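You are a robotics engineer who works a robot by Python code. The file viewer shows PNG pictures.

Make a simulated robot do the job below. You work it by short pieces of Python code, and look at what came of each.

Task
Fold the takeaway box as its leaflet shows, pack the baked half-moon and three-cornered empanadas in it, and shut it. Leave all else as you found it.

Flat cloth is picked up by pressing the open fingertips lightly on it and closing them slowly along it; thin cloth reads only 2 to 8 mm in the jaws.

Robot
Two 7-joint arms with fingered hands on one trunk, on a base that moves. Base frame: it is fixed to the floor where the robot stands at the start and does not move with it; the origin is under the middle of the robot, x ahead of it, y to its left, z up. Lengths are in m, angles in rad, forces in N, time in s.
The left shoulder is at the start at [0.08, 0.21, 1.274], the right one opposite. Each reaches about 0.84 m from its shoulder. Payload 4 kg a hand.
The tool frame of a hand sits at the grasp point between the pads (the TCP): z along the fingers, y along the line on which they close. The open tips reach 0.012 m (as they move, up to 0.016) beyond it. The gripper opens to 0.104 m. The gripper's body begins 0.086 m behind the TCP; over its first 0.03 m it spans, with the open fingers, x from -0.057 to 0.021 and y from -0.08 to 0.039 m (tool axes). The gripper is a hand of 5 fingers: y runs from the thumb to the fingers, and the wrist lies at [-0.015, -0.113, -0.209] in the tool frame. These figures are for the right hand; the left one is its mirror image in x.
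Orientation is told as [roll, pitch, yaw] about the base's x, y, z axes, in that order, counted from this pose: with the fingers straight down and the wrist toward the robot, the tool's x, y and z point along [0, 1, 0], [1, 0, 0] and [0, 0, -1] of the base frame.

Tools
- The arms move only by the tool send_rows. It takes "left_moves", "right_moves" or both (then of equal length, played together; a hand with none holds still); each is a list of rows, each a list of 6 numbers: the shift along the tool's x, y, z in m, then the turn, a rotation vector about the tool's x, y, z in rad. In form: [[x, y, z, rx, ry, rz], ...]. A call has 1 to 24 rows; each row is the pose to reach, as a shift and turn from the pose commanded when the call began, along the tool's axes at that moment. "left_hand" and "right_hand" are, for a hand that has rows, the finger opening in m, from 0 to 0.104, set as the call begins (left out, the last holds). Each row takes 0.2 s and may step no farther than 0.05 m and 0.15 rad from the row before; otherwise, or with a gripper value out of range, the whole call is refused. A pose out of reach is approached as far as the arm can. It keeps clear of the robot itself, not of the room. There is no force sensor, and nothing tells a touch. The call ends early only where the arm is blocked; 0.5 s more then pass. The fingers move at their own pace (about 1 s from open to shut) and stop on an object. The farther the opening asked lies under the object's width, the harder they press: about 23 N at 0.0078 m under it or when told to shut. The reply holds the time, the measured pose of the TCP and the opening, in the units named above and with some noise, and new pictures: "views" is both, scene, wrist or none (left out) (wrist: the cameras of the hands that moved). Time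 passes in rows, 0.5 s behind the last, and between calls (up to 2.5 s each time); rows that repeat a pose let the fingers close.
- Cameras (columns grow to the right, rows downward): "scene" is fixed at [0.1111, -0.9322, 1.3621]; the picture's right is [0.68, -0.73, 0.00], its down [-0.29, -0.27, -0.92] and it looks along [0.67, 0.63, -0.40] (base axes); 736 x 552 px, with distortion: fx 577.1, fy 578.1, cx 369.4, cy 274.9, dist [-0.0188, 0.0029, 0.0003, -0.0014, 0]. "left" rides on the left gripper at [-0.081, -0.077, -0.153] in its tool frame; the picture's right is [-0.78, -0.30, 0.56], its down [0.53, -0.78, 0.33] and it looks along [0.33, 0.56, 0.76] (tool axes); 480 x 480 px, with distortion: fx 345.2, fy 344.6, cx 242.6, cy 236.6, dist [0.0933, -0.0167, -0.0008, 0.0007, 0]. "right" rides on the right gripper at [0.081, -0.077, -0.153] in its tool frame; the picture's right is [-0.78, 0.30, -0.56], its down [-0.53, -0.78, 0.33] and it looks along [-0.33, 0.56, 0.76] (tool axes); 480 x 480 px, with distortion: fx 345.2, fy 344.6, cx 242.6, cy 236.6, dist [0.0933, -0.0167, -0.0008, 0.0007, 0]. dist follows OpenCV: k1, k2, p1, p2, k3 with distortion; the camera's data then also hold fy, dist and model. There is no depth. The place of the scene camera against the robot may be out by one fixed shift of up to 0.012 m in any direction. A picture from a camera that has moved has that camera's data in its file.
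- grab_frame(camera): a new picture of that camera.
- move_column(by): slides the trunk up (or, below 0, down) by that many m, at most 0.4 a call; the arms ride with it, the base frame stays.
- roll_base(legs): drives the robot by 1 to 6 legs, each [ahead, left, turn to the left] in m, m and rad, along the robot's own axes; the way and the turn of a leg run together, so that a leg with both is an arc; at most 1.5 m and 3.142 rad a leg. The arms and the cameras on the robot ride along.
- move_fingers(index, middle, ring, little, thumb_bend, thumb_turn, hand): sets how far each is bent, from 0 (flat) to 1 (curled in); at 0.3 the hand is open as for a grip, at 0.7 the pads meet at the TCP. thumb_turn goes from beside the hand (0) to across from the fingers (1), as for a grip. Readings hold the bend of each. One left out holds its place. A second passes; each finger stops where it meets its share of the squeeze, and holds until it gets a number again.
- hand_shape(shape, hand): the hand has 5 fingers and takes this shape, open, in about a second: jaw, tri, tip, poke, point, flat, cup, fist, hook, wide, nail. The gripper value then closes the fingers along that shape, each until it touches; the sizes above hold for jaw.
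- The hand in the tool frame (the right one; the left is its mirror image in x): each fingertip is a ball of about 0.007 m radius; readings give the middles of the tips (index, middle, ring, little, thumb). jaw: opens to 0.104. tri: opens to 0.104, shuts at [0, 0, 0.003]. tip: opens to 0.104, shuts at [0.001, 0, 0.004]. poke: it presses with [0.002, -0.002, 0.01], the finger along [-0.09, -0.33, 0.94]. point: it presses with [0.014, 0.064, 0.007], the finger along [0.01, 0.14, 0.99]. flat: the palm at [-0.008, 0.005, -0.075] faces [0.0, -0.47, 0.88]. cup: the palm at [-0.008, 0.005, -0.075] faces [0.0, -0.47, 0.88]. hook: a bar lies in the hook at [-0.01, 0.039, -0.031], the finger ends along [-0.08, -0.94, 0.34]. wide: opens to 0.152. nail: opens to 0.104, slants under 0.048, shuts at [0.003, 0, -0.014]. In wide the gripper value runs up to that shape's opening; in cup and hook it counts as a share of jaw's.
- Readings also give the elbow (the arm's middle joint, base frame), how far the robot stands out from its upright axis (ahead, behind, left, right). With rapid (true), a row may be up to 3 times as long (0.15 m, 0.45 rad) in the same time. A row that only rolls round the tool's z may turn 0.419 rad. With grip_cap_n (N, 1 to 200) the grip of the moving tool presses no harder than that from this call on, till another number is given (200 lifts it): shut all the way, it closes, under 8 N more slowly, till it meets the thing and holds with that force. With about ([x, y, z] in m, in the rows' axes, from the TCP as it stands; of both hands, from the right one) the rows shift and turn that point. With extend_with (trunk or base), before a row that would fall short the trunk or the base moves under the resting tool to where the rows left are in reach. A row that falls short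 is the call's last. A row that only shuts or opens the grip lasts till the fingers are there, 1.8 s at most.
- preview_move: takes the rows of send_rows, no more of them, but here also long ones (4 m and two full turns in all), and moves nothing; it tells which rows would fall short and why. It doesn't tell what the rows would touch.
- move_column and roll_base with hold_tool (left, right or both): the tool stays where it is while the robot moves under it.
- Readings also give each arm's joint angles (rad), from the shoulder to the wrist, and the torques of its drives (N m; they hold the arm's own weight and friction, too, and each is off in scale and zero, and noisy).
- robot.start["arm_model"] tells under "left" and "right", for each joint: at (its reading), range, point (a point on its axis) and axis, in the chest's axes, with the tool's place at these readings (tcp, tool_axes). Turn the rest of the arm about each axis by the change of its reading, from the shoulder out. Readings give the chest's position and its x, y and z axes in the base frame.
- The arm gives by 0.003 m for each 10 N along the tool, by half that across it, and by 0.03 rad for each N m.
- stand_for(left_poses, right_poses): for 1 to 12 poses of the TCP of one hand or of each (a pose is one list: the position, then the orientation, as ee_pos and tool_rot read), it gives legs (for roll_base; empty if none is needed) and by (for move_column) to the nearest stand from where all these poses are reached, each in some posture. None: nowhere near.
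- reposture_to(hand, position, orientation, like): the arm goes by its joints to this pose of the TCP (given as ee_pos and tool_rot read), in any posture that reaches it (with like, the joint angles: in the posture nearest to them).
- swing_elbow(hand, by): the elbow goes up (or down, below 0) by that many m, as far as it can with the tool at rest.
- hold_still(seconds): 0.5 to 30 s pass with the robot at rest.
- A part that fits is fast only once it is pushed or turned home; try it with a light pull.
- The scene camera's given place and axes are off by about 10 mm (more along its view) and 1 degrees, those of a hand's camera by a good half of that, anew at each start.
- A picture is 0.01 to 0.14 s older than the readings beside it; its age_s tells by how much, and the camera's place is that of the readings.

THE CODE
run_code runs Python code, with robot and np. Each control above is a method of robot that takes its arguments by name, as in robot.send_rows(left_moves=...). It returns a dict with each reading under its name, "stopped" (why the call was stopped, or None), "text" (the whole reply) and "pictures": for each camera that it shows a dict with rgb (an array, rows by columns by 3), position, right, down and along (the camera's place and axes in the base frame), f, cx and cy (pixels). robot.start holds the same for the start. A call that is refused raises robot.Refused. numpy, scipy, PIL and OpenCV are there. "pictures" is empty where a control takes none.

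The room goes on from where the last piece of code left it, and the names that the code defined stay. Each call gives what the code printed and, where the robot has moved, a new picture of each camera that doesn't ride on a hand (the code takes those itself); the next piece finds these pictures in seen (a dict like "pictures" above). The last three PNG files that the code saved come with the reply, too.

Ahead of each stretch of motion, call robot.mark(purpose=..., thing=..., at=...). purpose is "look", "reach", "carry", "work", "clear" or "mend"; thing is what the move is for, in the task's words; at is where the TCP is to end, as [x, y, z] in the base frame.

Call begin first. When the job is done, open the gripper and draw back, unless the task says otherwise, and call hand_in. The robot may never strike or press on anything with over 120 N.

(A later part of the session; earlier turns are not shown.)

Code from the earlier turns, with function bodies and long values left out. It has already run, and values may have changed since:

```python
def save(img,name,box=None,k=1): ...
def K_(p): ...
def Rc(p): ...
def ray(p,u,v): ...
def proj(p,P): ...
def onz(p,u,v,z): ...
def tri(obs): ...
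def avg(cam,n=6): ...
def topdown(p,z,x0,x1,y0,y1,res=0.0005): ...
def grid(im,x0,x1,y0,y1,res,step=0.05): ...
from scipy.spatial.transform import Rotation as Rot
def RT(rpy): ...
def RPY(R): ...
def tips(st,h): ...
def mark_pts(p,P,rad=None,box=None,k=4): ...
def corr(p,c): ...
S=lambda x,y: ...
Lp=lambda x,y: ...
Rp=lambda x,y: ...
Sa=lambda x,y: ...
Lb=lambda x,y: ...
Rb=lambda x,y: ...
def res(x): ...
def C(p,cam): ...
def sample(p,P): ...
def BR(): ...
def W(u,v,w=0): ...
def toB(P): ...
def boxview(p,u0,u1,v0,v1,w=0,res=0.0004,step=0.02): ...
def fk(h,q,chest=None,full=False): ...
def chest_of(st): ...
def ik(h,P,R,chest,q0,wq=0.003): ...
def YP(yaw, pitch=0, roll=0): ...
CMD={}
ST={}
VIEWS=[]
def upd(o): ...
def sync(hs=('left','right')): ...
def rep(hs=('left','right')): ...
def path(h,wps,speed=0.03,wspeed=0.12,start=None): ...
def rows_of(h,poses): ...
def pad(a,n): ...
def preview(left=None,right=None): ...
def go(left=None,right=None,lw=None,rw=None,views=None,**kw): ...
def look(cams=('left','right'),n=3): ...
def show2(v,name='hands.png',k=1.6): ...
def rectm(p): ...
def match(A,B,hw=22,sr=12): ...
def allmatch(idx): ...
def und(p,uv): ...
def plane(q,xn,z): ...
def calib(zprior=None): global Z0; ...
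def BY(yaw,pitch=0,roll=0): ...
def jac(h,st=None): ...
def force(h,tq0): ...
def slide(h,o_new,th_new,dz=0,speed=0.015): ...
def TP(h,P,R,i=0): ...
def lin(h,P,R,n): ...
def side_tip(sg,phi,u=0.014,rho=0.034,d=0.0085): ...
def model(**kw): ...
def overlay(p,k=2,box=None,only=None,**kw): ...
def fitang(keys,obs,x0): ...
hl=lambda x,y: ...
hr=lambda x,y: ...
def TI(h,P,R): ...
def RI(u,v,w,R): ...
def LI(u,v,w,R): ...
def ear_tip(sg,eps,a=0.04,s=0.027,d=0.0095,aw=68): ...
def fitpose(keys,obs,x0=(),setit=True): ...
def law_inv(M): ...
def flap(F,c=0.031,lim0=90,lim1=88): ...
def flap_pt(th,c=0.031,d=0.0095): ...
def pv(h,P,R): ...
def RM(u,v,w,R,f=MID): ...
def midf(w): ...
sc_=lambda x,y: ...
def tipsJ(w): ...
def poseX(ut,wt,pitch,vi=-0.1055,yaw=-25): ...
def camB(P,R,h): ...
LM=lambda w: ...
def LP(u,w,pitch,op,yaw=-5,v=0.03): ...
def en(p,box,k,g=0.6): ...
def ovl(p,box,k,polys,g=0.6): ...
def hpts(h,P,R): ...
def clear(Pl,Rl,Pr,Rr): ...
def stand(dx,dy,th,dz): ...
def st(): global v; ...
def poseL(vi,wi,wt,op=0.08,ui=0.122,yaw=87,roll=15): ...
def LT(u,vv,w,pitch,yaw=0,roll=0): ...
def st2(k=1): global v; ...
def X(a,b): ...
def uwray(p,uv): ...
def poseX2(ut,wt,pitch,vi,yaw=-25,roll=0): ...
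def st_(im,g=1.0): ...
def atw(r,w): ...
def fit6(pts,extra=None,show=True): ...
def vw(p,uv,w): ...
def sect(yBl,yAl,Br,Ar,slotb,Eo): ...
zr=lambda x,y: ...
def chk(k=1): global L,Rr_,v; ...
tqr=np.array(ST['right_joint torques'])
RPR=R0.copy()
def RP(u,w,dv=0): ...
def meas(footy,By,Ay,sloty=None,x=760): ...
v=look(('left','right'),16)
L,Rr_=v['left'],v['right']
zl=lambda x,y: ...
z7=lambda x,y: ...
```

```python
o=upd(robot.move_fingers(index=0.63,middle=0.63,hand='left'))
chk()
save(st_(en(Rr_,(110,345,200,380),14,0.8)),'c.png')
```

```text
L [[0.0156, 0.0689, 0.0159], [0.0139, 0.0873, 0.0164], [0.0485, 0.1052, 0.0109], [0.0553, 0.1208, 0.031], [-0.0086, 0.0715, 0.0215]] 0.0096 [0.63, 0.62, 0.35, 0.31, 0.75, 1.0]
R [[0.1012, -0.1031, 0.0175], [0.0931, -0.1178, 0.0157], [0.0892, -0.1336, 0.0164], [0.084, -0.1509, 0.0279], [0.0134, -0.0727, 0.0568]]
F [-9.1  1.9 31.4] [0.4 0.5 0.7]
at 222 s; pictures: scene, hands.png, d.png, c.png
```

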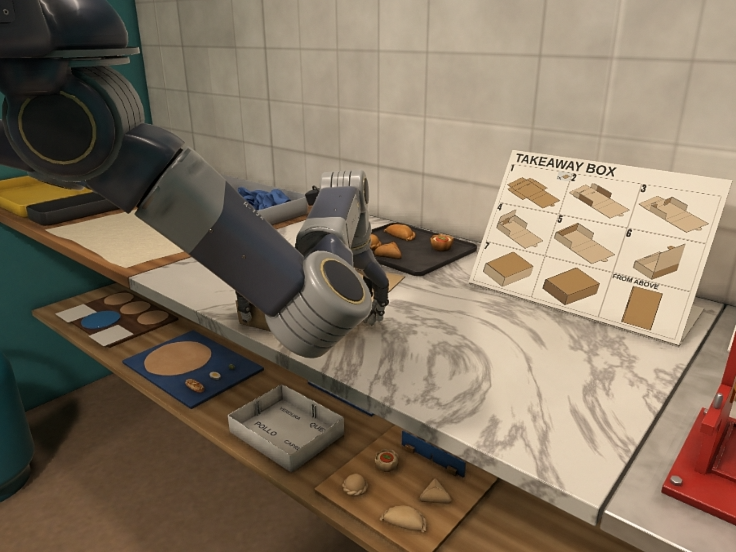

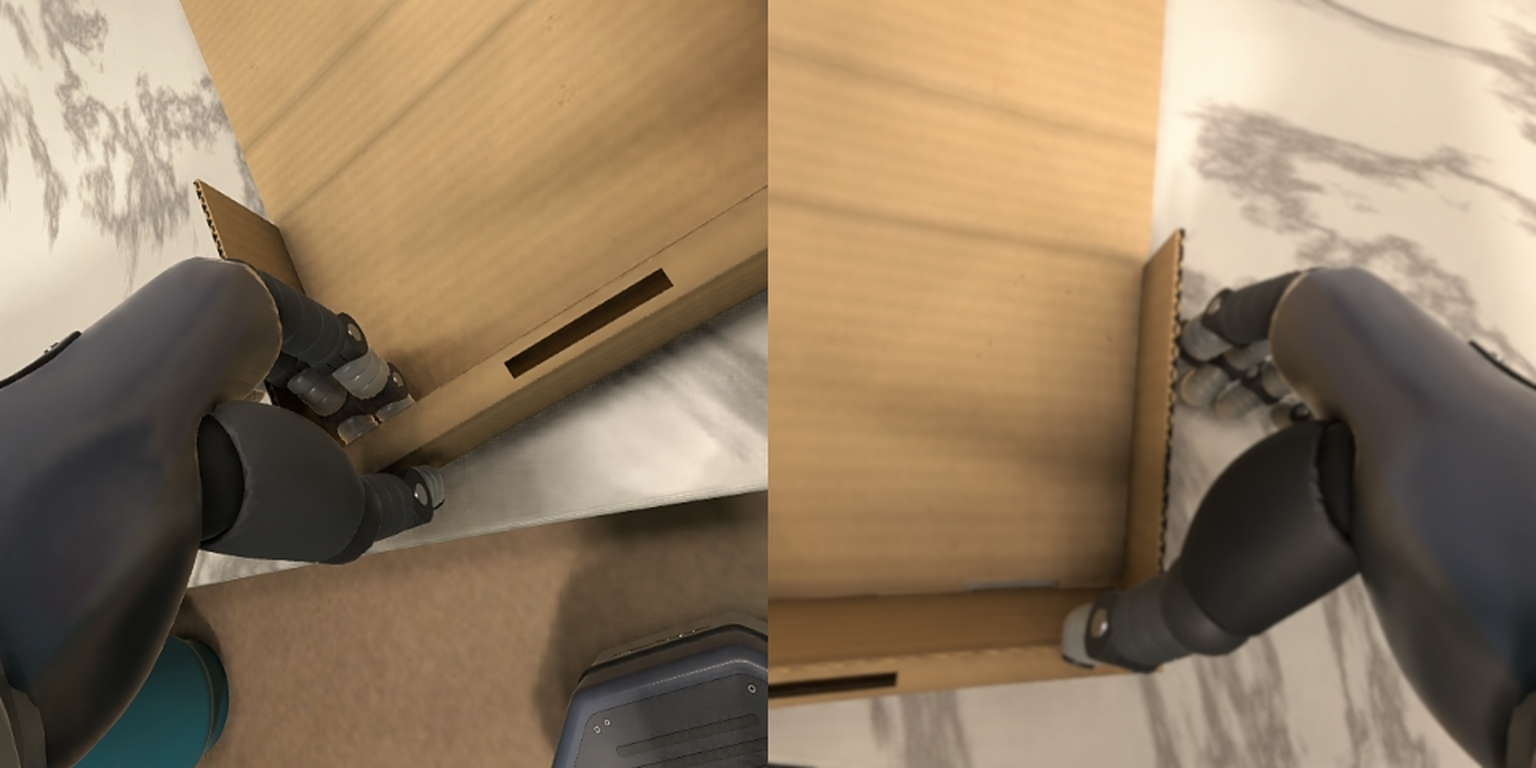

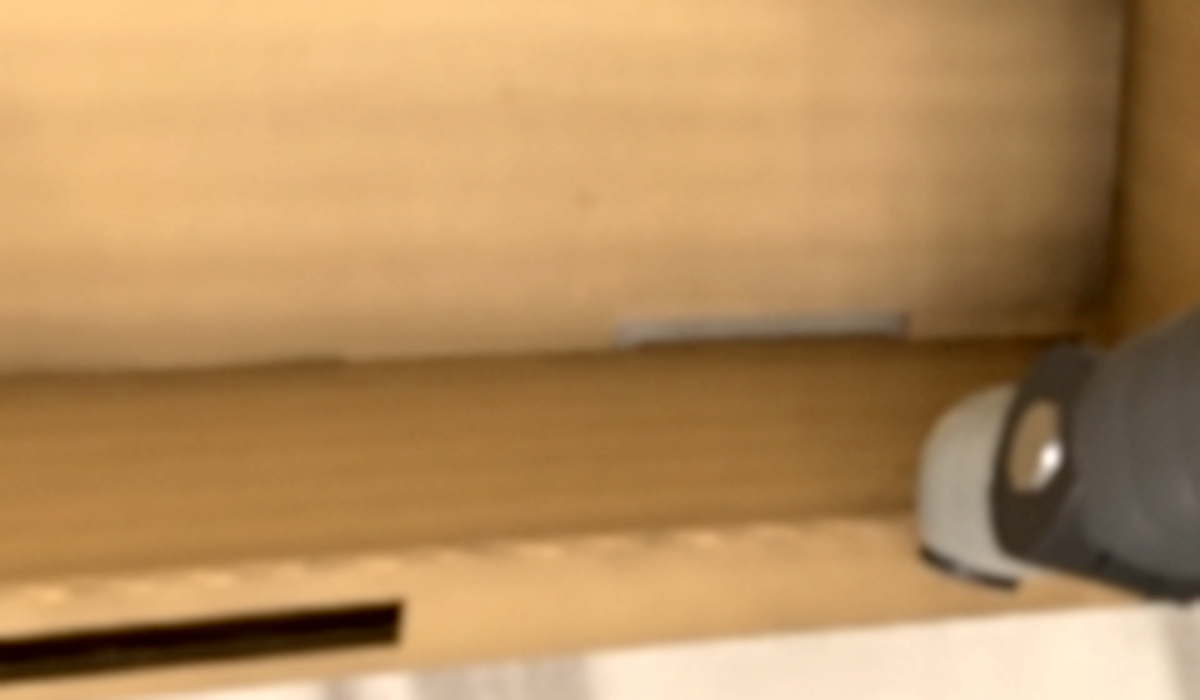

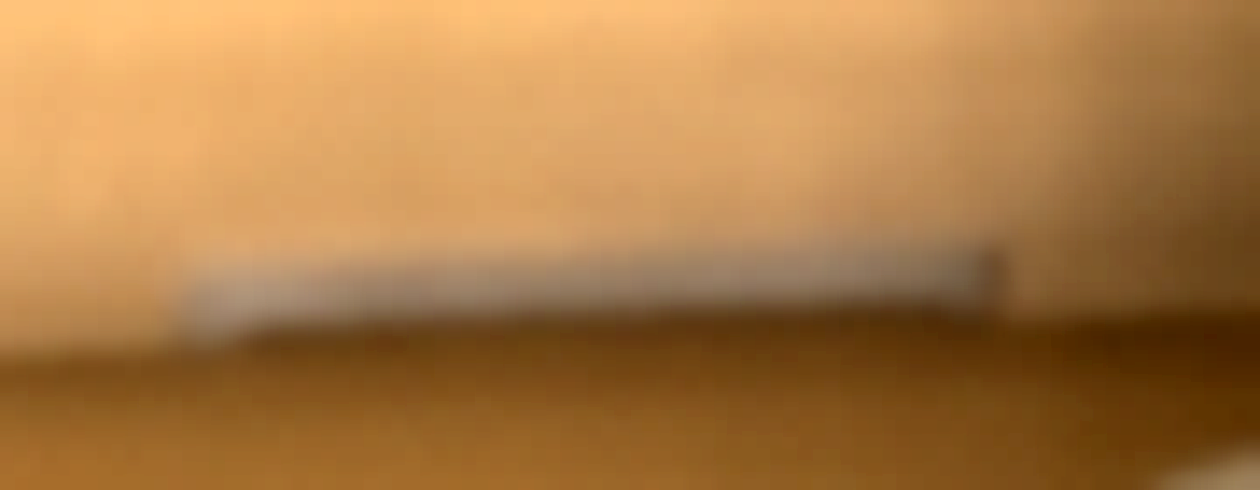

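```python
RPR=Rot.from_euler('z',np.radians(-3.5)).as_matrix()@RPR
Pl,Rl=CMD['left'];piv=W(0.005,0.07,0.02);Rz=Rot.from_euler('z',np.radians(2.0)).as_matrix()
Lp=(piv+Rz@(Pl-piv),Rz@Rl)
robot.mark(purpose='mend',thing='top strip of the takeaway box',at=[float(x) for x in RP(0.014,0.056)[0]])
o=go(right=path('right',[RP(0.014,0.056,0.0)+(0.005,)]),left=path('left',[Lp],wspeed=0.012))
chk()
save(st_(en(Rr_,(110,335,200,370),14,0.8)),'c.png')
```

```text
L [[0.0119, 0.0681, 0.0185], [0.0114, 0.0848, 0.0189], [0.044, 0.1036, 0.0123], [0.0518, 0.1199, 0.0322], [-0.0125, 0.0697, 0.0215]] 0.0082 [0.65, 0.65, 0.35, 0.31, 0.75, 1.0]
R [[0.0906, -0.1016, 0.0272], [0.0832, -0.1168, 0.0248], [0.0784, -0.1323, 0.0256], [0.0721, -0.1492, 0.0372], [0.0137, -0.0731, 0.0569]]
F [-11.7   2.5  14.5] [0.2 0.2 3.3]
at 223 s; pictures: scene, hands.png, d.png, c.png
```

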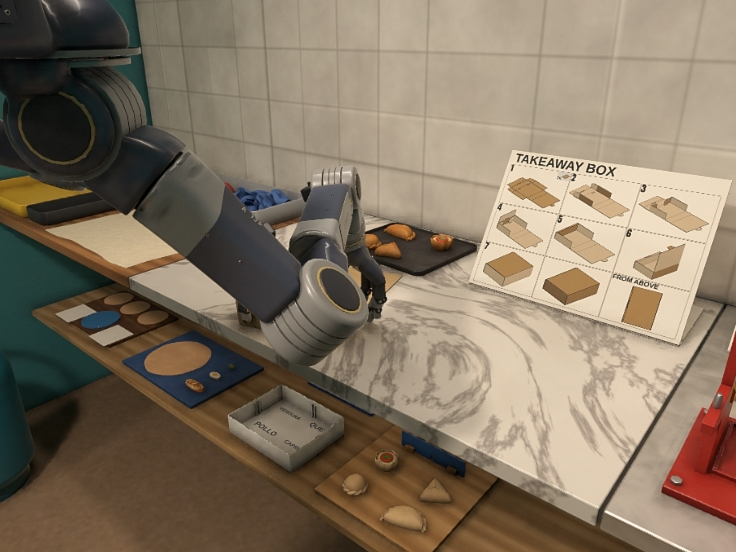

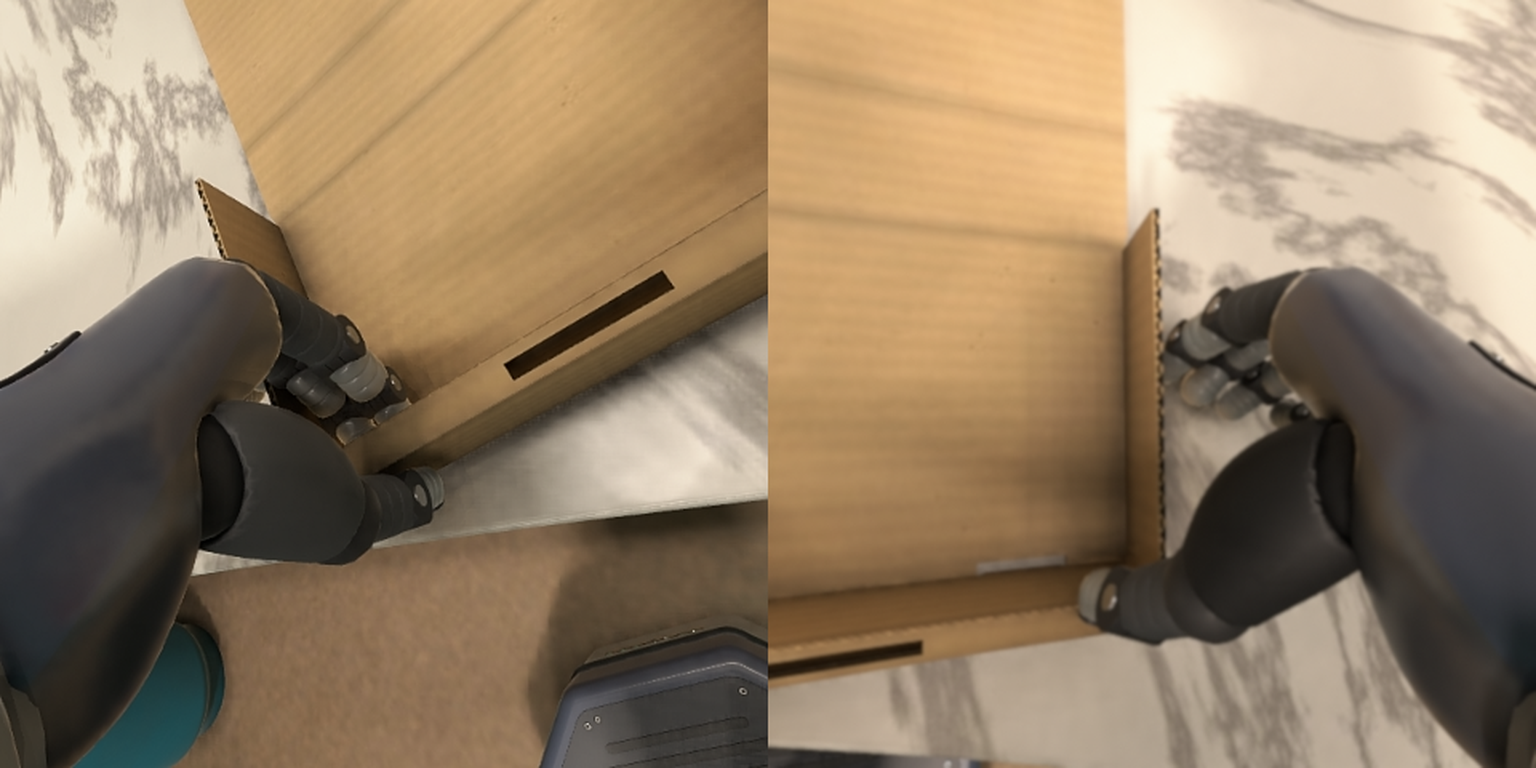

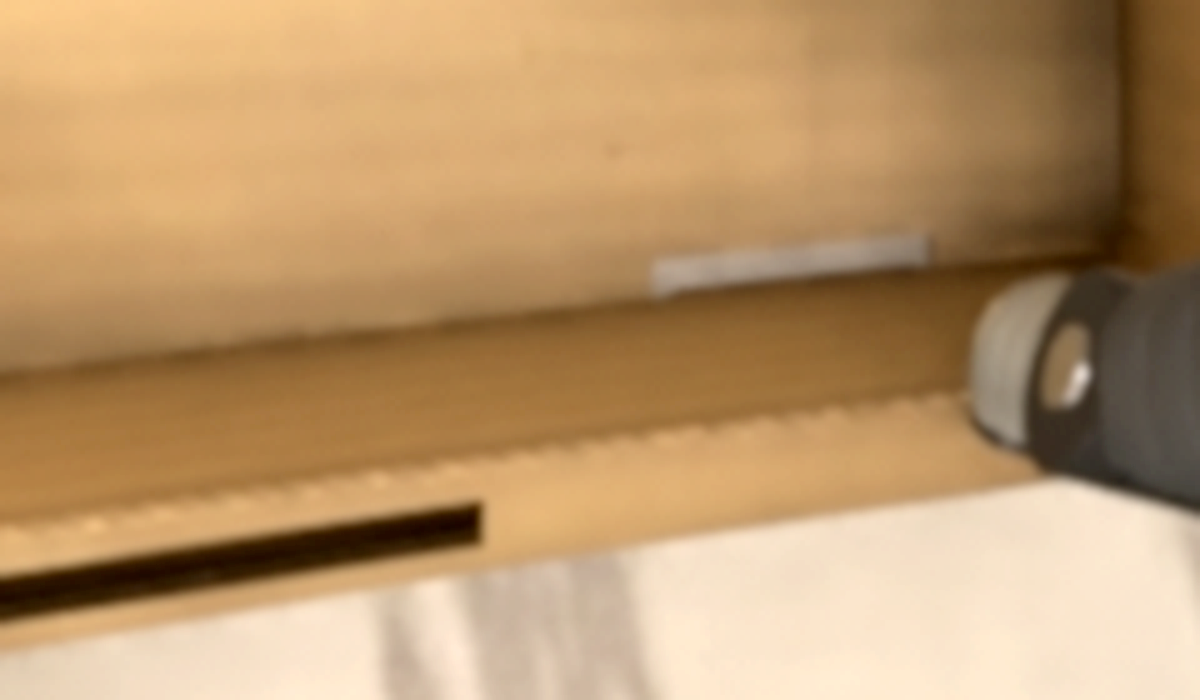

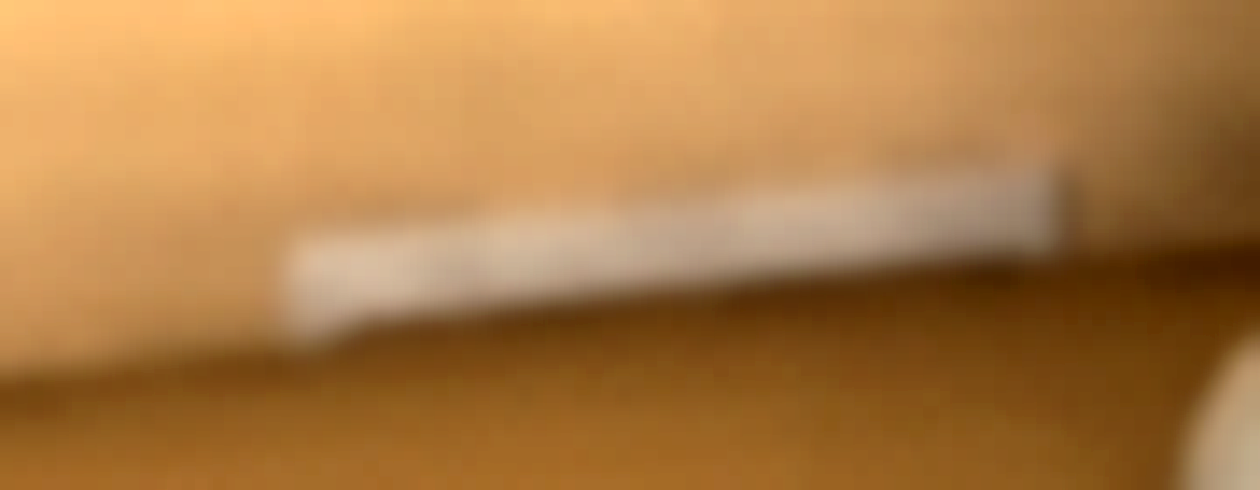

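```python
v=look(('left','right'),16);L,Rr_=v['left'],v['right']
rep()
save(st_(en(L,(110,100,200,190),10,0.7)),'c.png')
save(st_(en(Rr_,(200,115,290,205),10,0.7)),'d.png')
save(st_(en(L,(150,210,280,320),9,0.45)),'e.png')
```

```text
left pos [ 0.6572 -0.1071  0.8764] box [-0.003   0.0727  0.0245] err mm [-1.2 -2.4  2.1] rot err [-0.001 -0.001  0.   ] w 0.0082 
   bend [0.65, 0.65, 0.35, 0.31, 0.75, 1.0] q [-0.063, 1.115, -1.653, 1.344, 0.675, -1.403, 1.625] tq [-0.97, 11.36, 4.68, 2.26, -0.42, 0.26, -0.09]
right pos [ 0.7537 -0.2473  0.8985] box [ 0.0503 -0.0889  0.0466] err mm [-4.7  3.9  4.3] rot err [0.01  0.013 0.011] w 0.0758 
   bend [0.4, 0.39, 0.39, 0.4, 0.43, 1.0] q [1.03, 0.827, -1.346, 1.567, 0.681, -1.452, 0.908] tq [0.31, 8.93, 2.87, 1.38, -1.98, 1.62, -0.07]
at 223 s; pictures: c.png, d.png, e.png
```

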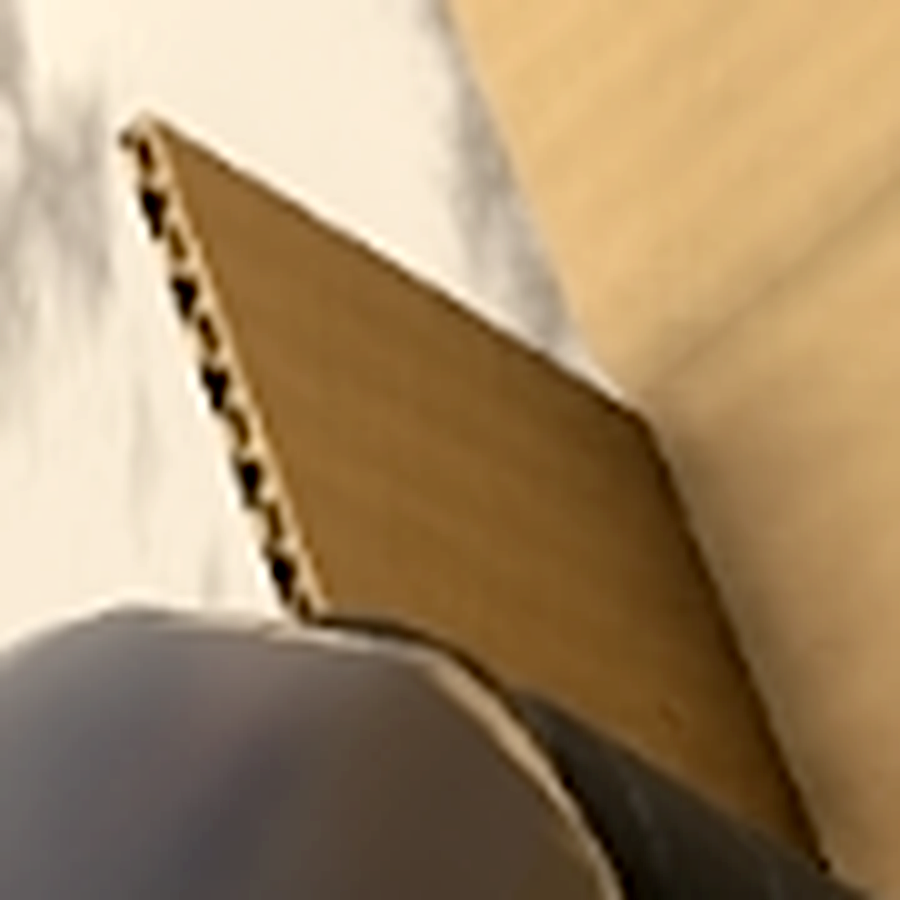

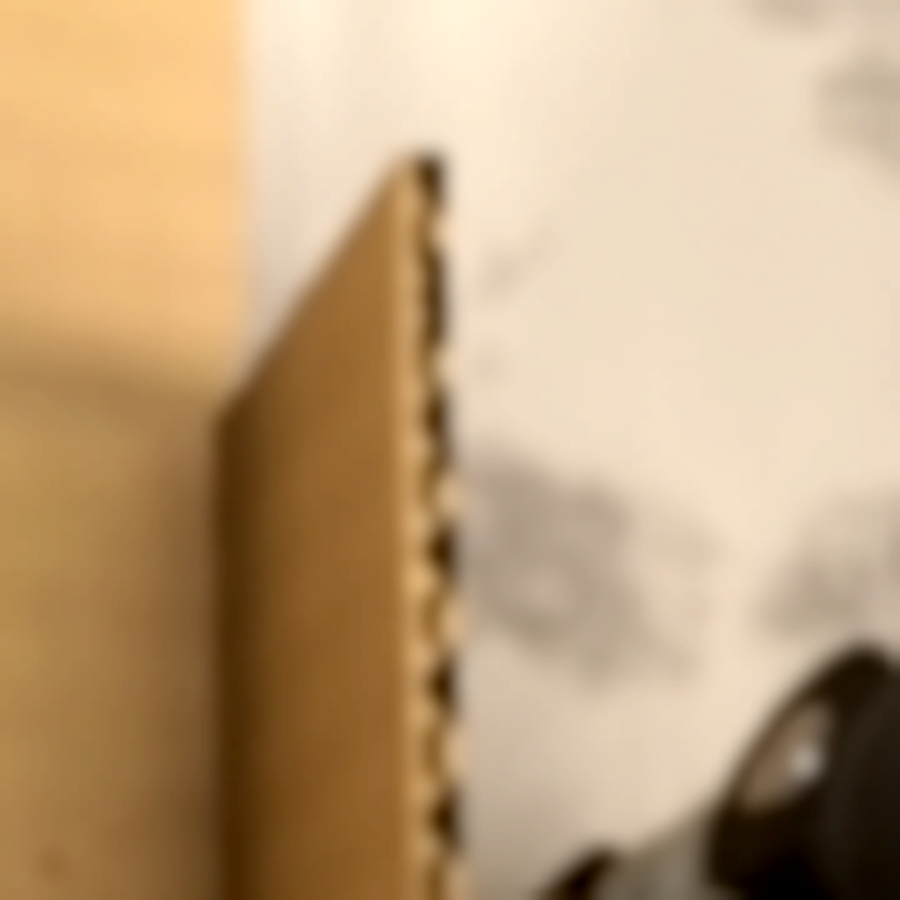

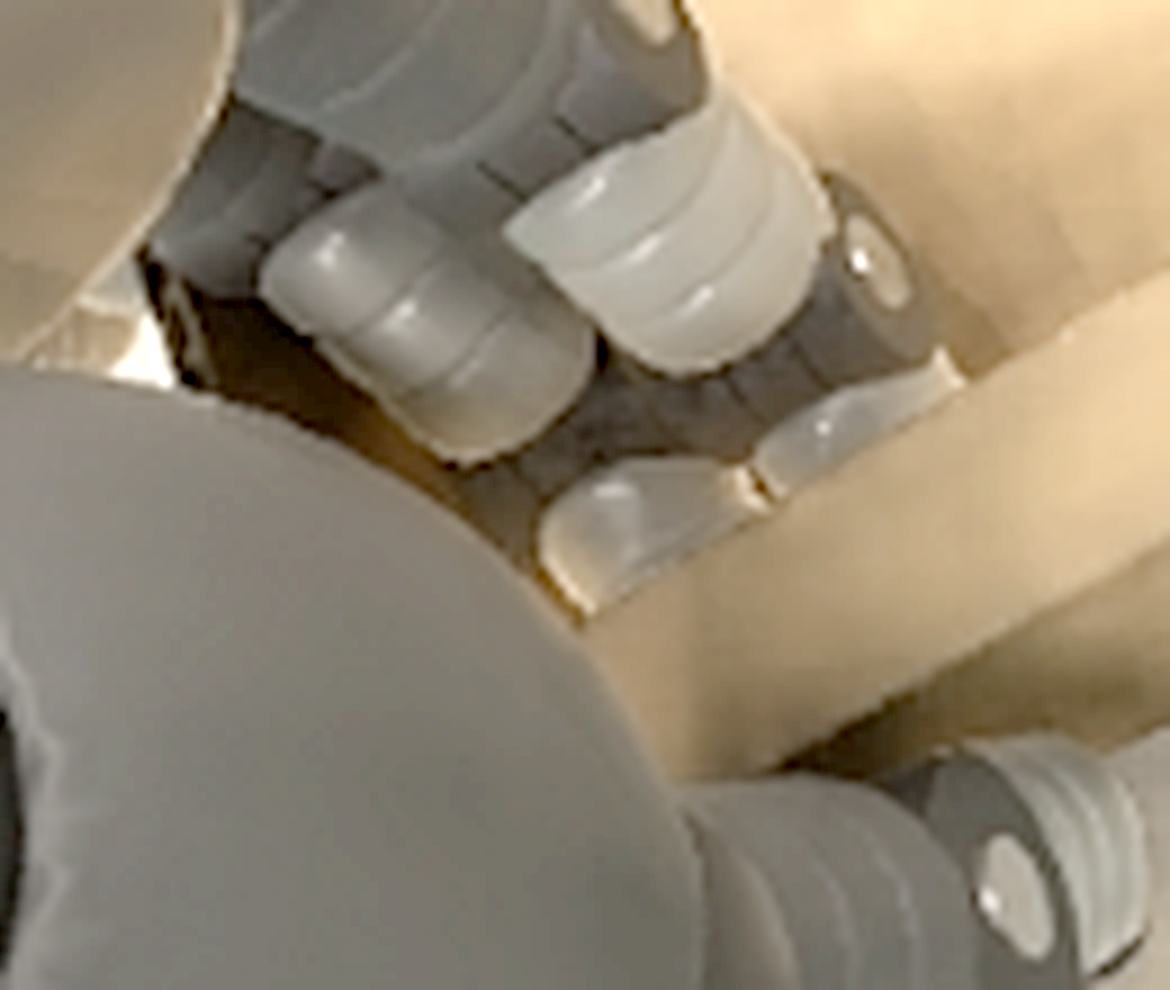

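```python
def lean(p,top,bot):
    b=vw(p,bot,0.002);o,d=ray(C(p,p['cam']),*top);o=toB(o);d=d@BR();t=o+d*(b[0]-o[0])/d[0]
    t2=vw(p,top,0.0505)
    print('foot',b.round(4),'top(u fixed)',t.round(4),'lean in deg',np.degrees(np.arctan2(abs(b[1])-abs(t[1]),t[2]-b[2])).round(1),'| top(w fixed)',t2.round(4),np.degrees(np.arctan2(abs(b[1])-abs(t2[1]),t2[2]-b[2])).round(1))
lean(L,(110+15.7-.5,100+11.7-.5),(110+65-.5,100+41.8-.5))
lean(Rr_,(200+40.5-.5,115+15.5-.5),(200+22-.5,115+42-.5))
print(len(VIEWS))
for i,p in enumerate(VIEWS[:40]): print(i,p['cam'],np.round(p['position'],3),np.round(p['along'],2))
```

```text
foot [0.1365 0.0982 0.002 ] top(u fixed) [0.1365 0.0987 0.0493] lean in deg -0.6 | top(w fixed) [0.135  0.0978 0.0505] 0.5
foot [ 0.1445 -0.0906  0.002 ] top(u fixed) [ 0.1445 -0.0891  0.0485] lean in deg 1.9 | top(w fixed) [ 0.1436 -0.0884  0.0505] 2.6
248
0 scene [ 0.111 -0.932  1.362] [ 0.67  0.63 -0.4 ]
1 left [0.41  0.06  1.176] [ 0.56  0.34 -0.76]
2 right [ 0.268 -0.169  1.178] [ 0.55 -0.33 -0.76]
3 left [ 0.614 -0.079  1.176] [ 0.55  0.34 -0.76]
4 right [ 0.472 -0.31   1.179] [ 0.56 -0.33 -0.76]
5 left [ 0.66  -0.147  1.032] [ 0.65 -0.03 -0.76]
6 left [ 0.662 -0.147  1.018] [ 0.65 -0.03 -0.76]
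7 left [ 0.578 -0.147  1.017] [ 0.64 -0.13 -0.76]
8 right [ 0.472 -0.31   1.179] [ 0.56 -0.33 -0.76]
9 right [ 0.472 -0.31   1.178] [ 0.55 -0.34 -0.76]
10 scene [ 0.111 -0.932  1.362] [ 0.67  0.63 -0.4 ]
11 left [ 0.73  -0.046  1.04 ] [ 0.41  0.24 -0.88]
12 right [ 0.719 -0.232  1.027] [ 0.52 -0.07 -0.85]
13 left [ 0.654 -0.054  1.039] [ 0.45  0.18 -0.87]
14 right [ 0.635 -0.226  1.045] [ 0.3  -0.23 -0.92]
15 left [ 0.654 -0.054  1.039] [ 0.45  0.18 -0.87]
16 right [ 0.629 -0.227  1.042] [ 0.3  -0.23 -0.93]
17 left [ 0.58  -0.139  1.017] [ 0.64 -0.14 -0.76]
18 right [ 0.445 -0.337  0.953] [ 0.68  0.09 -0.72]
19 left [ 0.578 -0.14   1.016] [ 0.64 -0.14 -0.76]
20 right [ 0.46  -0.294  1.012] [ 0.69  0.08 -0.72]
21 left [ 0.578 -0.14   1.016] [ 0.64 -0.14 -0.76]
22 right [ 0.462 -0.335  1.014] [ 0.69  0.09 -0.72]
23 left [ 0.579 -0.14   1.016] [ 0.64 -0.14 -0.76]
24 right [ 0.461 -0.284  1.002] [ 0.69  0.09 -0.72]
25 left [ 0.579 -0.14   1.016] [ 0.64 -0.14 -0.76]
26 right [ 0.461 -0.328  1.011] [ 0.69  0.09 -0.72]
27 left [ 0.579 -0.14   1.016] [ 0.64 -0.14 -0.76]
28 right [ 0.461 -0.328  1.011] [ 0.69  0.09 -0.72]
29 left [ 0.579 -0.14   1.016] [ 0.64 -0.14 -0.76]
30 right [ 0.453 -0.356  0.998] [ 0.69  0.09 -0.72]
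31 left [ 0.579 -0.141  1.016] [ 0.64 -0.14 -0.76]
32 right [ 0.458 -0.288  1.01 ] [ 0.69  0.09 -0.72]
33 left [ 0.579 -0.141  1.016] [ 0.64 -0.14 -0.76]
34 right [ 0.457 -0.285  1.001] [ 0.69  0.09 -0.71]
35 left [ 0.579 -0.14   1.016] [ 0.64 -0.14 -0.76]
36 right [ 0.455 -0.325  1.003] [ 0.69  0.09 -0.72]
37 left [0.501 0.005 1.059] [ 0.65 -0.08 -0.75]
38 right [ 0.546 -0.359  1.105] [ 0.49  0.42 -0.76]
39 left [0.433 0.062 0.95 ] [ 0.69 -0.04 -0.72]
at 223 s; pictures: none, as the robot has not moved
```

```python
save(np.hstack([VIEWS[i]['rgb'] for i in (1,2)]),'c.png',k=1.6)
save(np.vstack([np.hstack([VIEWS[i]['rgb'] for i in r]) for r in ((37,39,41),(43,45,47))]),'d.png',k=1)
print([(i,p['cam'][0]) for i,p in enumerate(VIEWS)][38:])
```

```text
[(38, 'r'), (39, 'l'), (40, 'r'), (41, 'l'), (42, 'r'), (43, 'l'), (44, 'r'), (45, 'l'), (46, 'r'), (47, 'l'), (48, 'r'), (49, 's'), (50, 'l'), (51, 'r'), (52, 's'), (53, 'l'), (54, 'r'), (55, 'l'), (56, 'r'), (57, 'l'), (58, 'r'), (59, 'l'), (60, 'l'), (61, 'r'), (62, 'l'), (63, 'r'), (64, 's'), (65, 'l'), (66, 'r'), (67, 'l'), (68, 'r'), (69, 'l'), (70, 'r'), (71, 'l'), (72, 'r'), (73, 'l'), (74, 'r'), (75, 's'), (76, 'l'), (77, 'r'), (78, 's'), (79, 'l'), (80, 'r'), (81, 's'), (82, 'l'), (83, 'r'), (84, 's'), (85, 'l'), (86, 'r'), (87, 's'), (88, 'l'), (89, 'r'), (90, 's'), (91, 'l'), (92, 'r'), (93, 's'), (94, 'l'), (95, 'r'), (96, 's'), (97, 'l'), (98, 'r'), (99, 's'), (100, 'l'), (101, 'r'), (102, 's'), (103, 'l'), (104, 'r'), (105, 's'), (106, 'l'), (107, 'r'), (108, 's'), (109, 'l'), (110, 'r'), (111, 's'), (112, 'l'), (113, 'r'), (114, 's'), (115, 'l'), (116, 'r'), (117, 's'), (118, 'l'), (119, 'l'), (120, 'r'), (121, 'l'), (122, 'r'), (123, 'l'), (124, 'r'), (125, 'l'), (126, 'r'), (127, 'l'), (128, 'r'), (129,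 's'), (130, 'l'), (131, 'r'), (132, 'l'), (133, 'r'), (134, 'l'), (135, 'r'), (136, 'l'), (137, 'r'), (138, 'l'), (139, 'r'), (140, 'l'), (141, 'r'), (142, 'l'), (143, 'r'), (144, 'l'), (145, 'r'), (146, 'l'), (147, 'r'), (148, 'l'), (149, 'r'), (150, 'l'), (151, 'r'), (152, 'l'), (153, 'r'), (154, 'l'), (155, 'r'), (156, 'l'), (157, 'r'), (158, 'l'), (159, 'r'), (160, 'l'), (161, 'r'), (162, 'l'), (163, 'r'), (164, 'l'), (165, 'r'), (166, 'l'), (167, 'r'), (168, 'l'), (169, 'r'), (170, 'r'), (171, 'l'), (172, 'r'), (173, 'l'), (174, 'r'), (175, 'l'), (176, 'r'), (177, 'l'), (178, 'r'), (179, 'l'), (180, 'r'), (181, 'l'), (182, 'r'), (183, 'l'), (184, 'r'), (185, 'l'), (186, 'r'), (187, 'l'), (188, 'r'), (189, 's'), (190, 'l'), (191, 'r'), (192, 'l'), (193, 'r'), (194, 'l'), (195, 'r'), (196, 'l'), (197, 'r'), (198, 'l'), (199, 'r'), (200, 'r'), (201, 'l'), (202, 'r'), (203, 'l'), (204, 'r'), (205, 'l'), (206, 'r'), (207, 'r'), (208, 'l'), (209, 'r'), (210, 'l'), (211, 'r'), (212, 'l'), (213, 'r'), (214, 'l'), (215, 'r'), (216, 'l'), (217, 'r'), (218, 'l'), (219, 'r'), (220, 'l'), (221, 'r'), (222, 'l'), (223, 'r'), (224, 'l'), (225, 'r'), (226, 'l'), (227, 'r'), (228, 'l'), (229, 'r'), (230, 'l'), (231, 'r'), (232, 'l'), (233, 'r'), (234, 'l'), (235, 'r'), (236, 'l'), (237, 'r'), (238, 'l'), (239, 'r'), (240, 'l'), (241, 'r'), (242, 'l'), (243, 'r'), (244, 'l'), (245, 'r'), (246, 'l'), (247, 'r')]
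at 223 s; pictures: c.png, d.png
```

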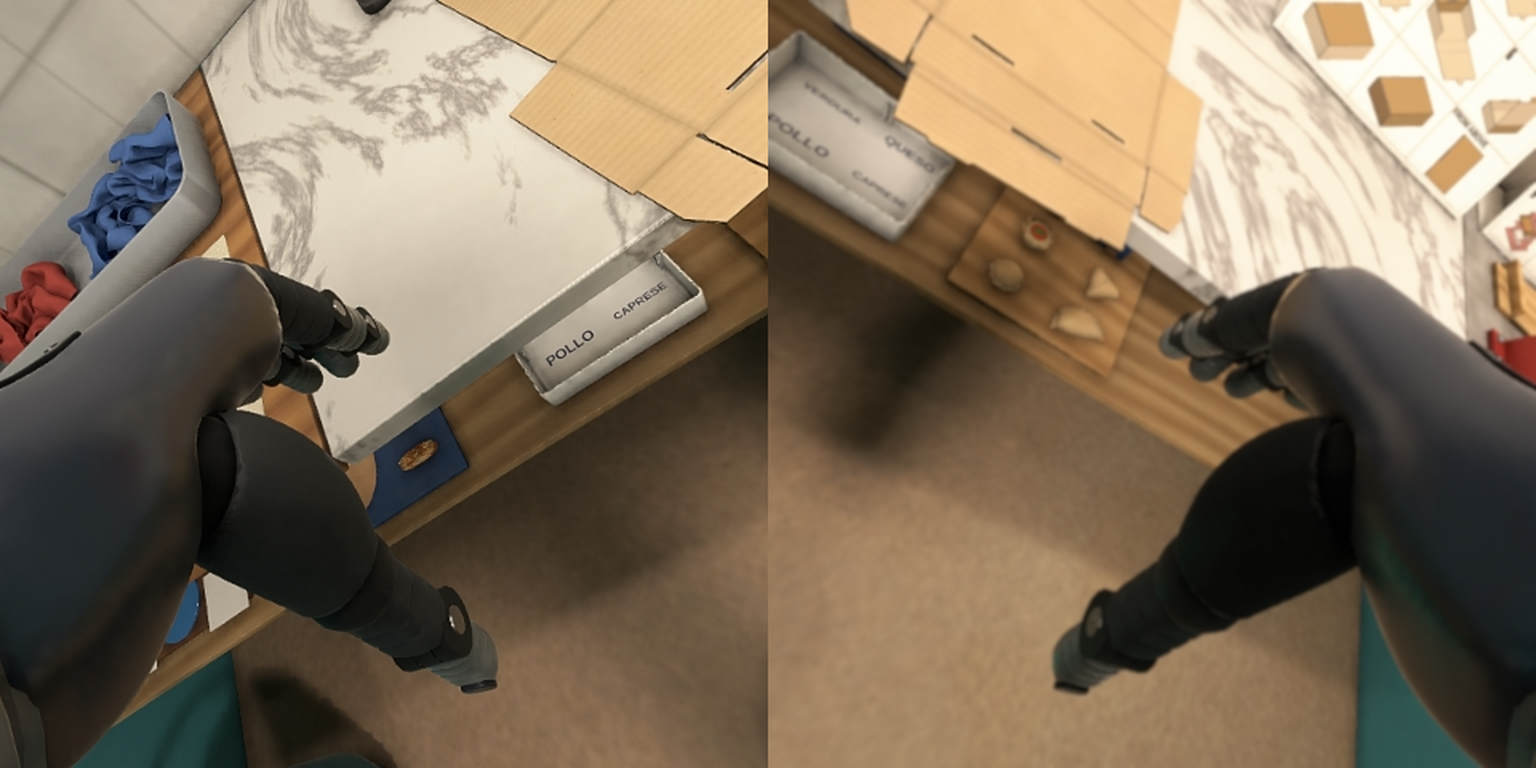

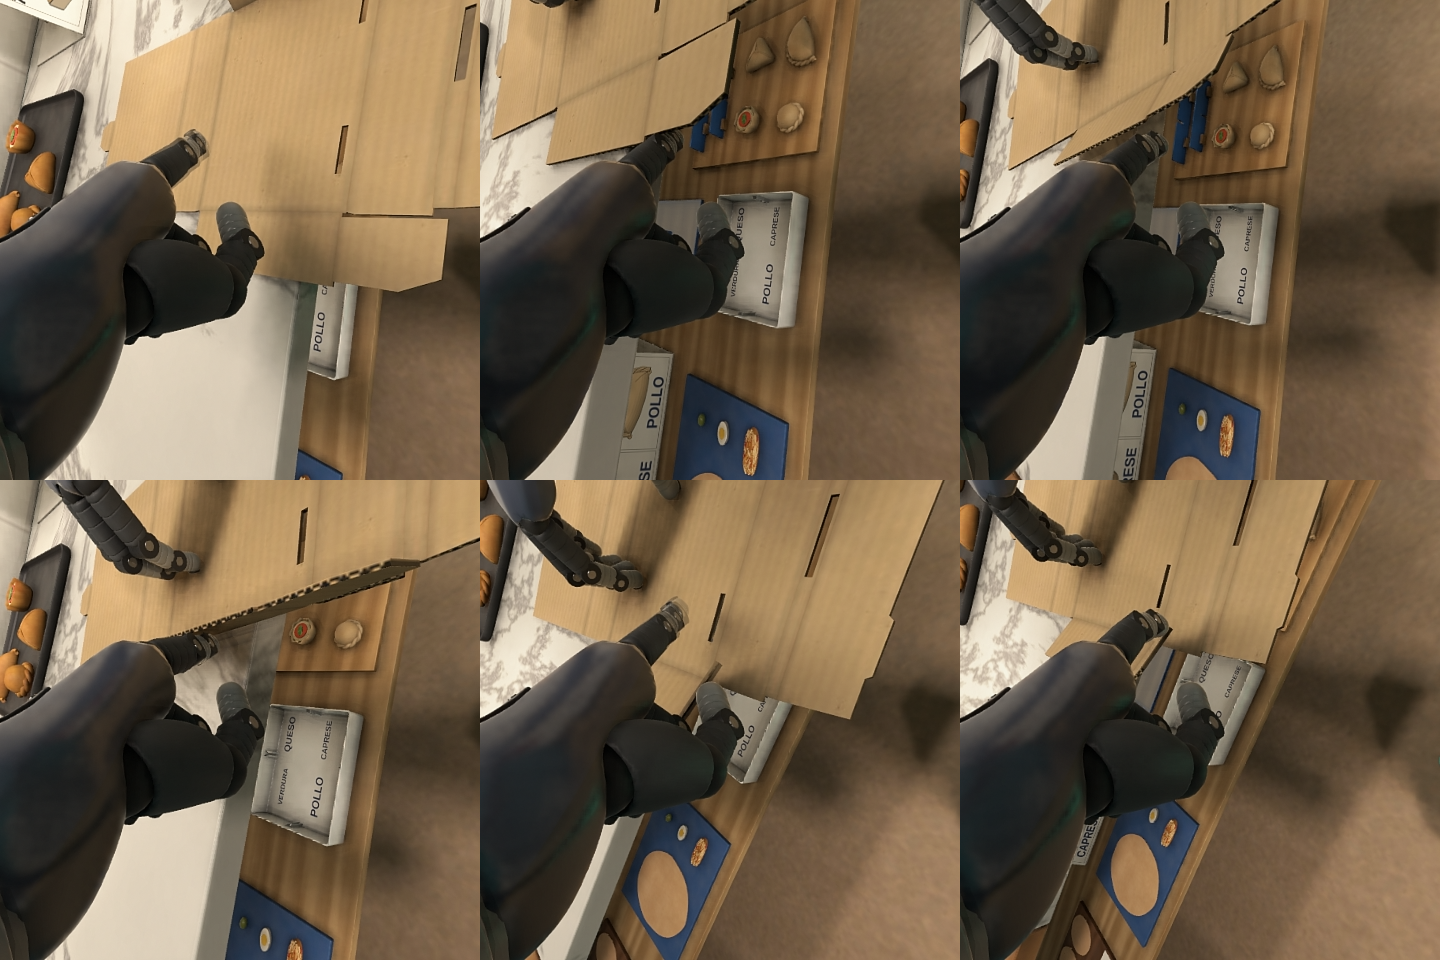

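```python
save(st_(en(VIEWS[37],(320,110,480,300),7,1.0)),'c.png')
save(st_(en(VIEWS[45],(240,0,480,250),5,1.0)),'d.png')
```

```text
at 223 s; pictures: c.png, d.png
```

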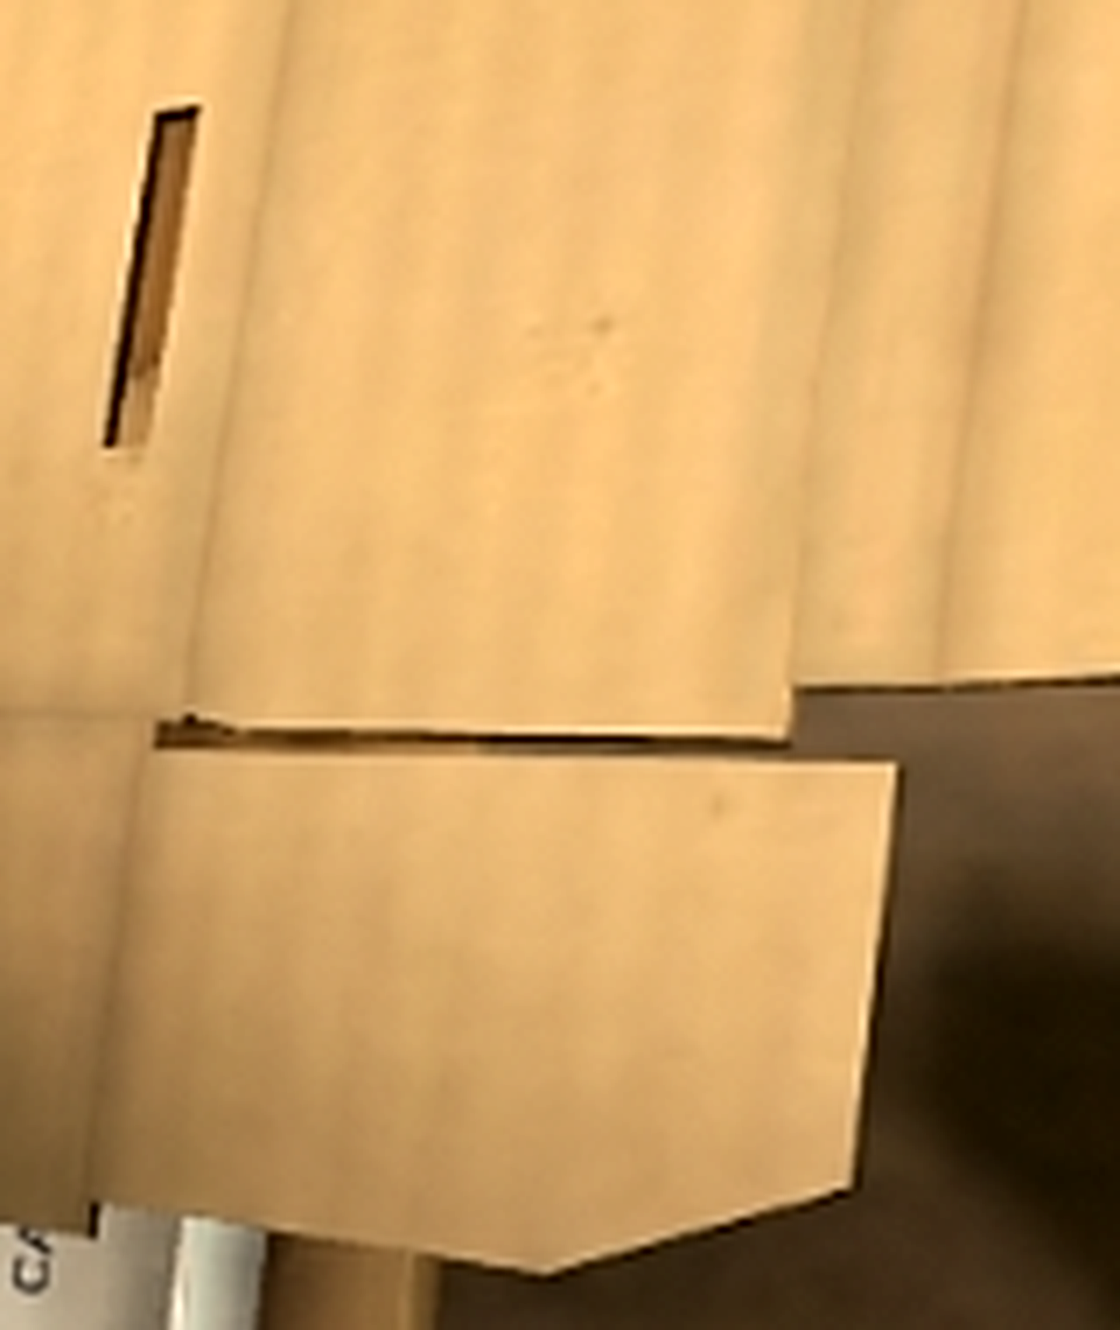

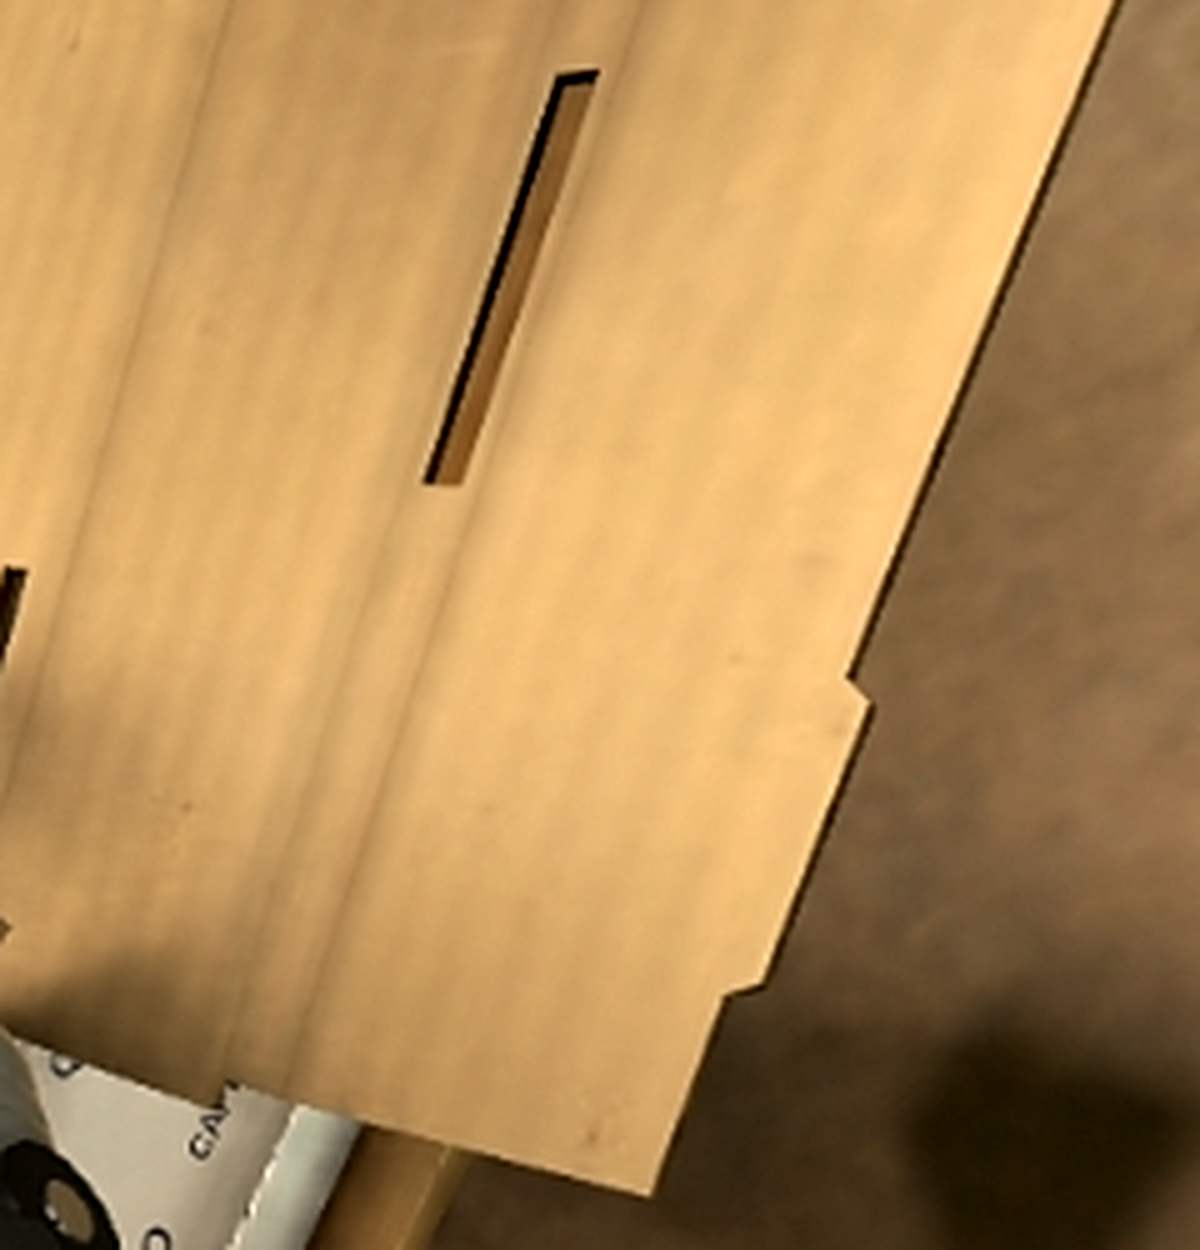

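```python
robot.mark(purpose='work',thing='top strip of the takeaway box',at=[float(x) for x in RP(0.016,0.040)[0]])
o=go(right=path('right',[RP(0.016,0.040,0.0)+(0.005,)]))
v=look(('right',),6);save(st_(en(v['right'],(0,300,240,440),5,0.7)),'e.png');print(force('right',tqr),toB(tips(ST,'right'))[4],ST['left_bend'])
robot.mark(purpose='work',thing='inner wall of the takeaway box',at=[float(x) for x in CMD['left'][0]])
o=upd(robot.move_fingers(index=0.605,middle=0.605,hand='left'))
chk()
```

```text
[-0.1066 -1.7829 28.323 ] [ 0.0136 -0.0733  0.0569] [0.65, 0.65, 0.36, 0.31, 0.74, 1.0]
L [[0.0203, 0.07, 0.0155], [0.0198, 0.0862, 0.017], [0.0444, 0.1048, 0.0106], [0.0511, 0.1212, 0.0312], [-0.0112, 0.0711, 0.0213]] 0.0168 [0.57, 0.57, 0.35, 0.31, 0.75, 1.0]
R [[0.0973, -0.1064, 0.0197], [0.0893, -0.1208, 0.0173], [0.0846, -0.1364, 0.0179], [0.0786, -0.1535, 0.0293], [0.0133, -0.0728, 0.0562]]
F [-2.2 -2.4 29.1] [-2.5  1.1  3.1]
at 226 s; pictures: scene, e.png, hands.png, d.png
```

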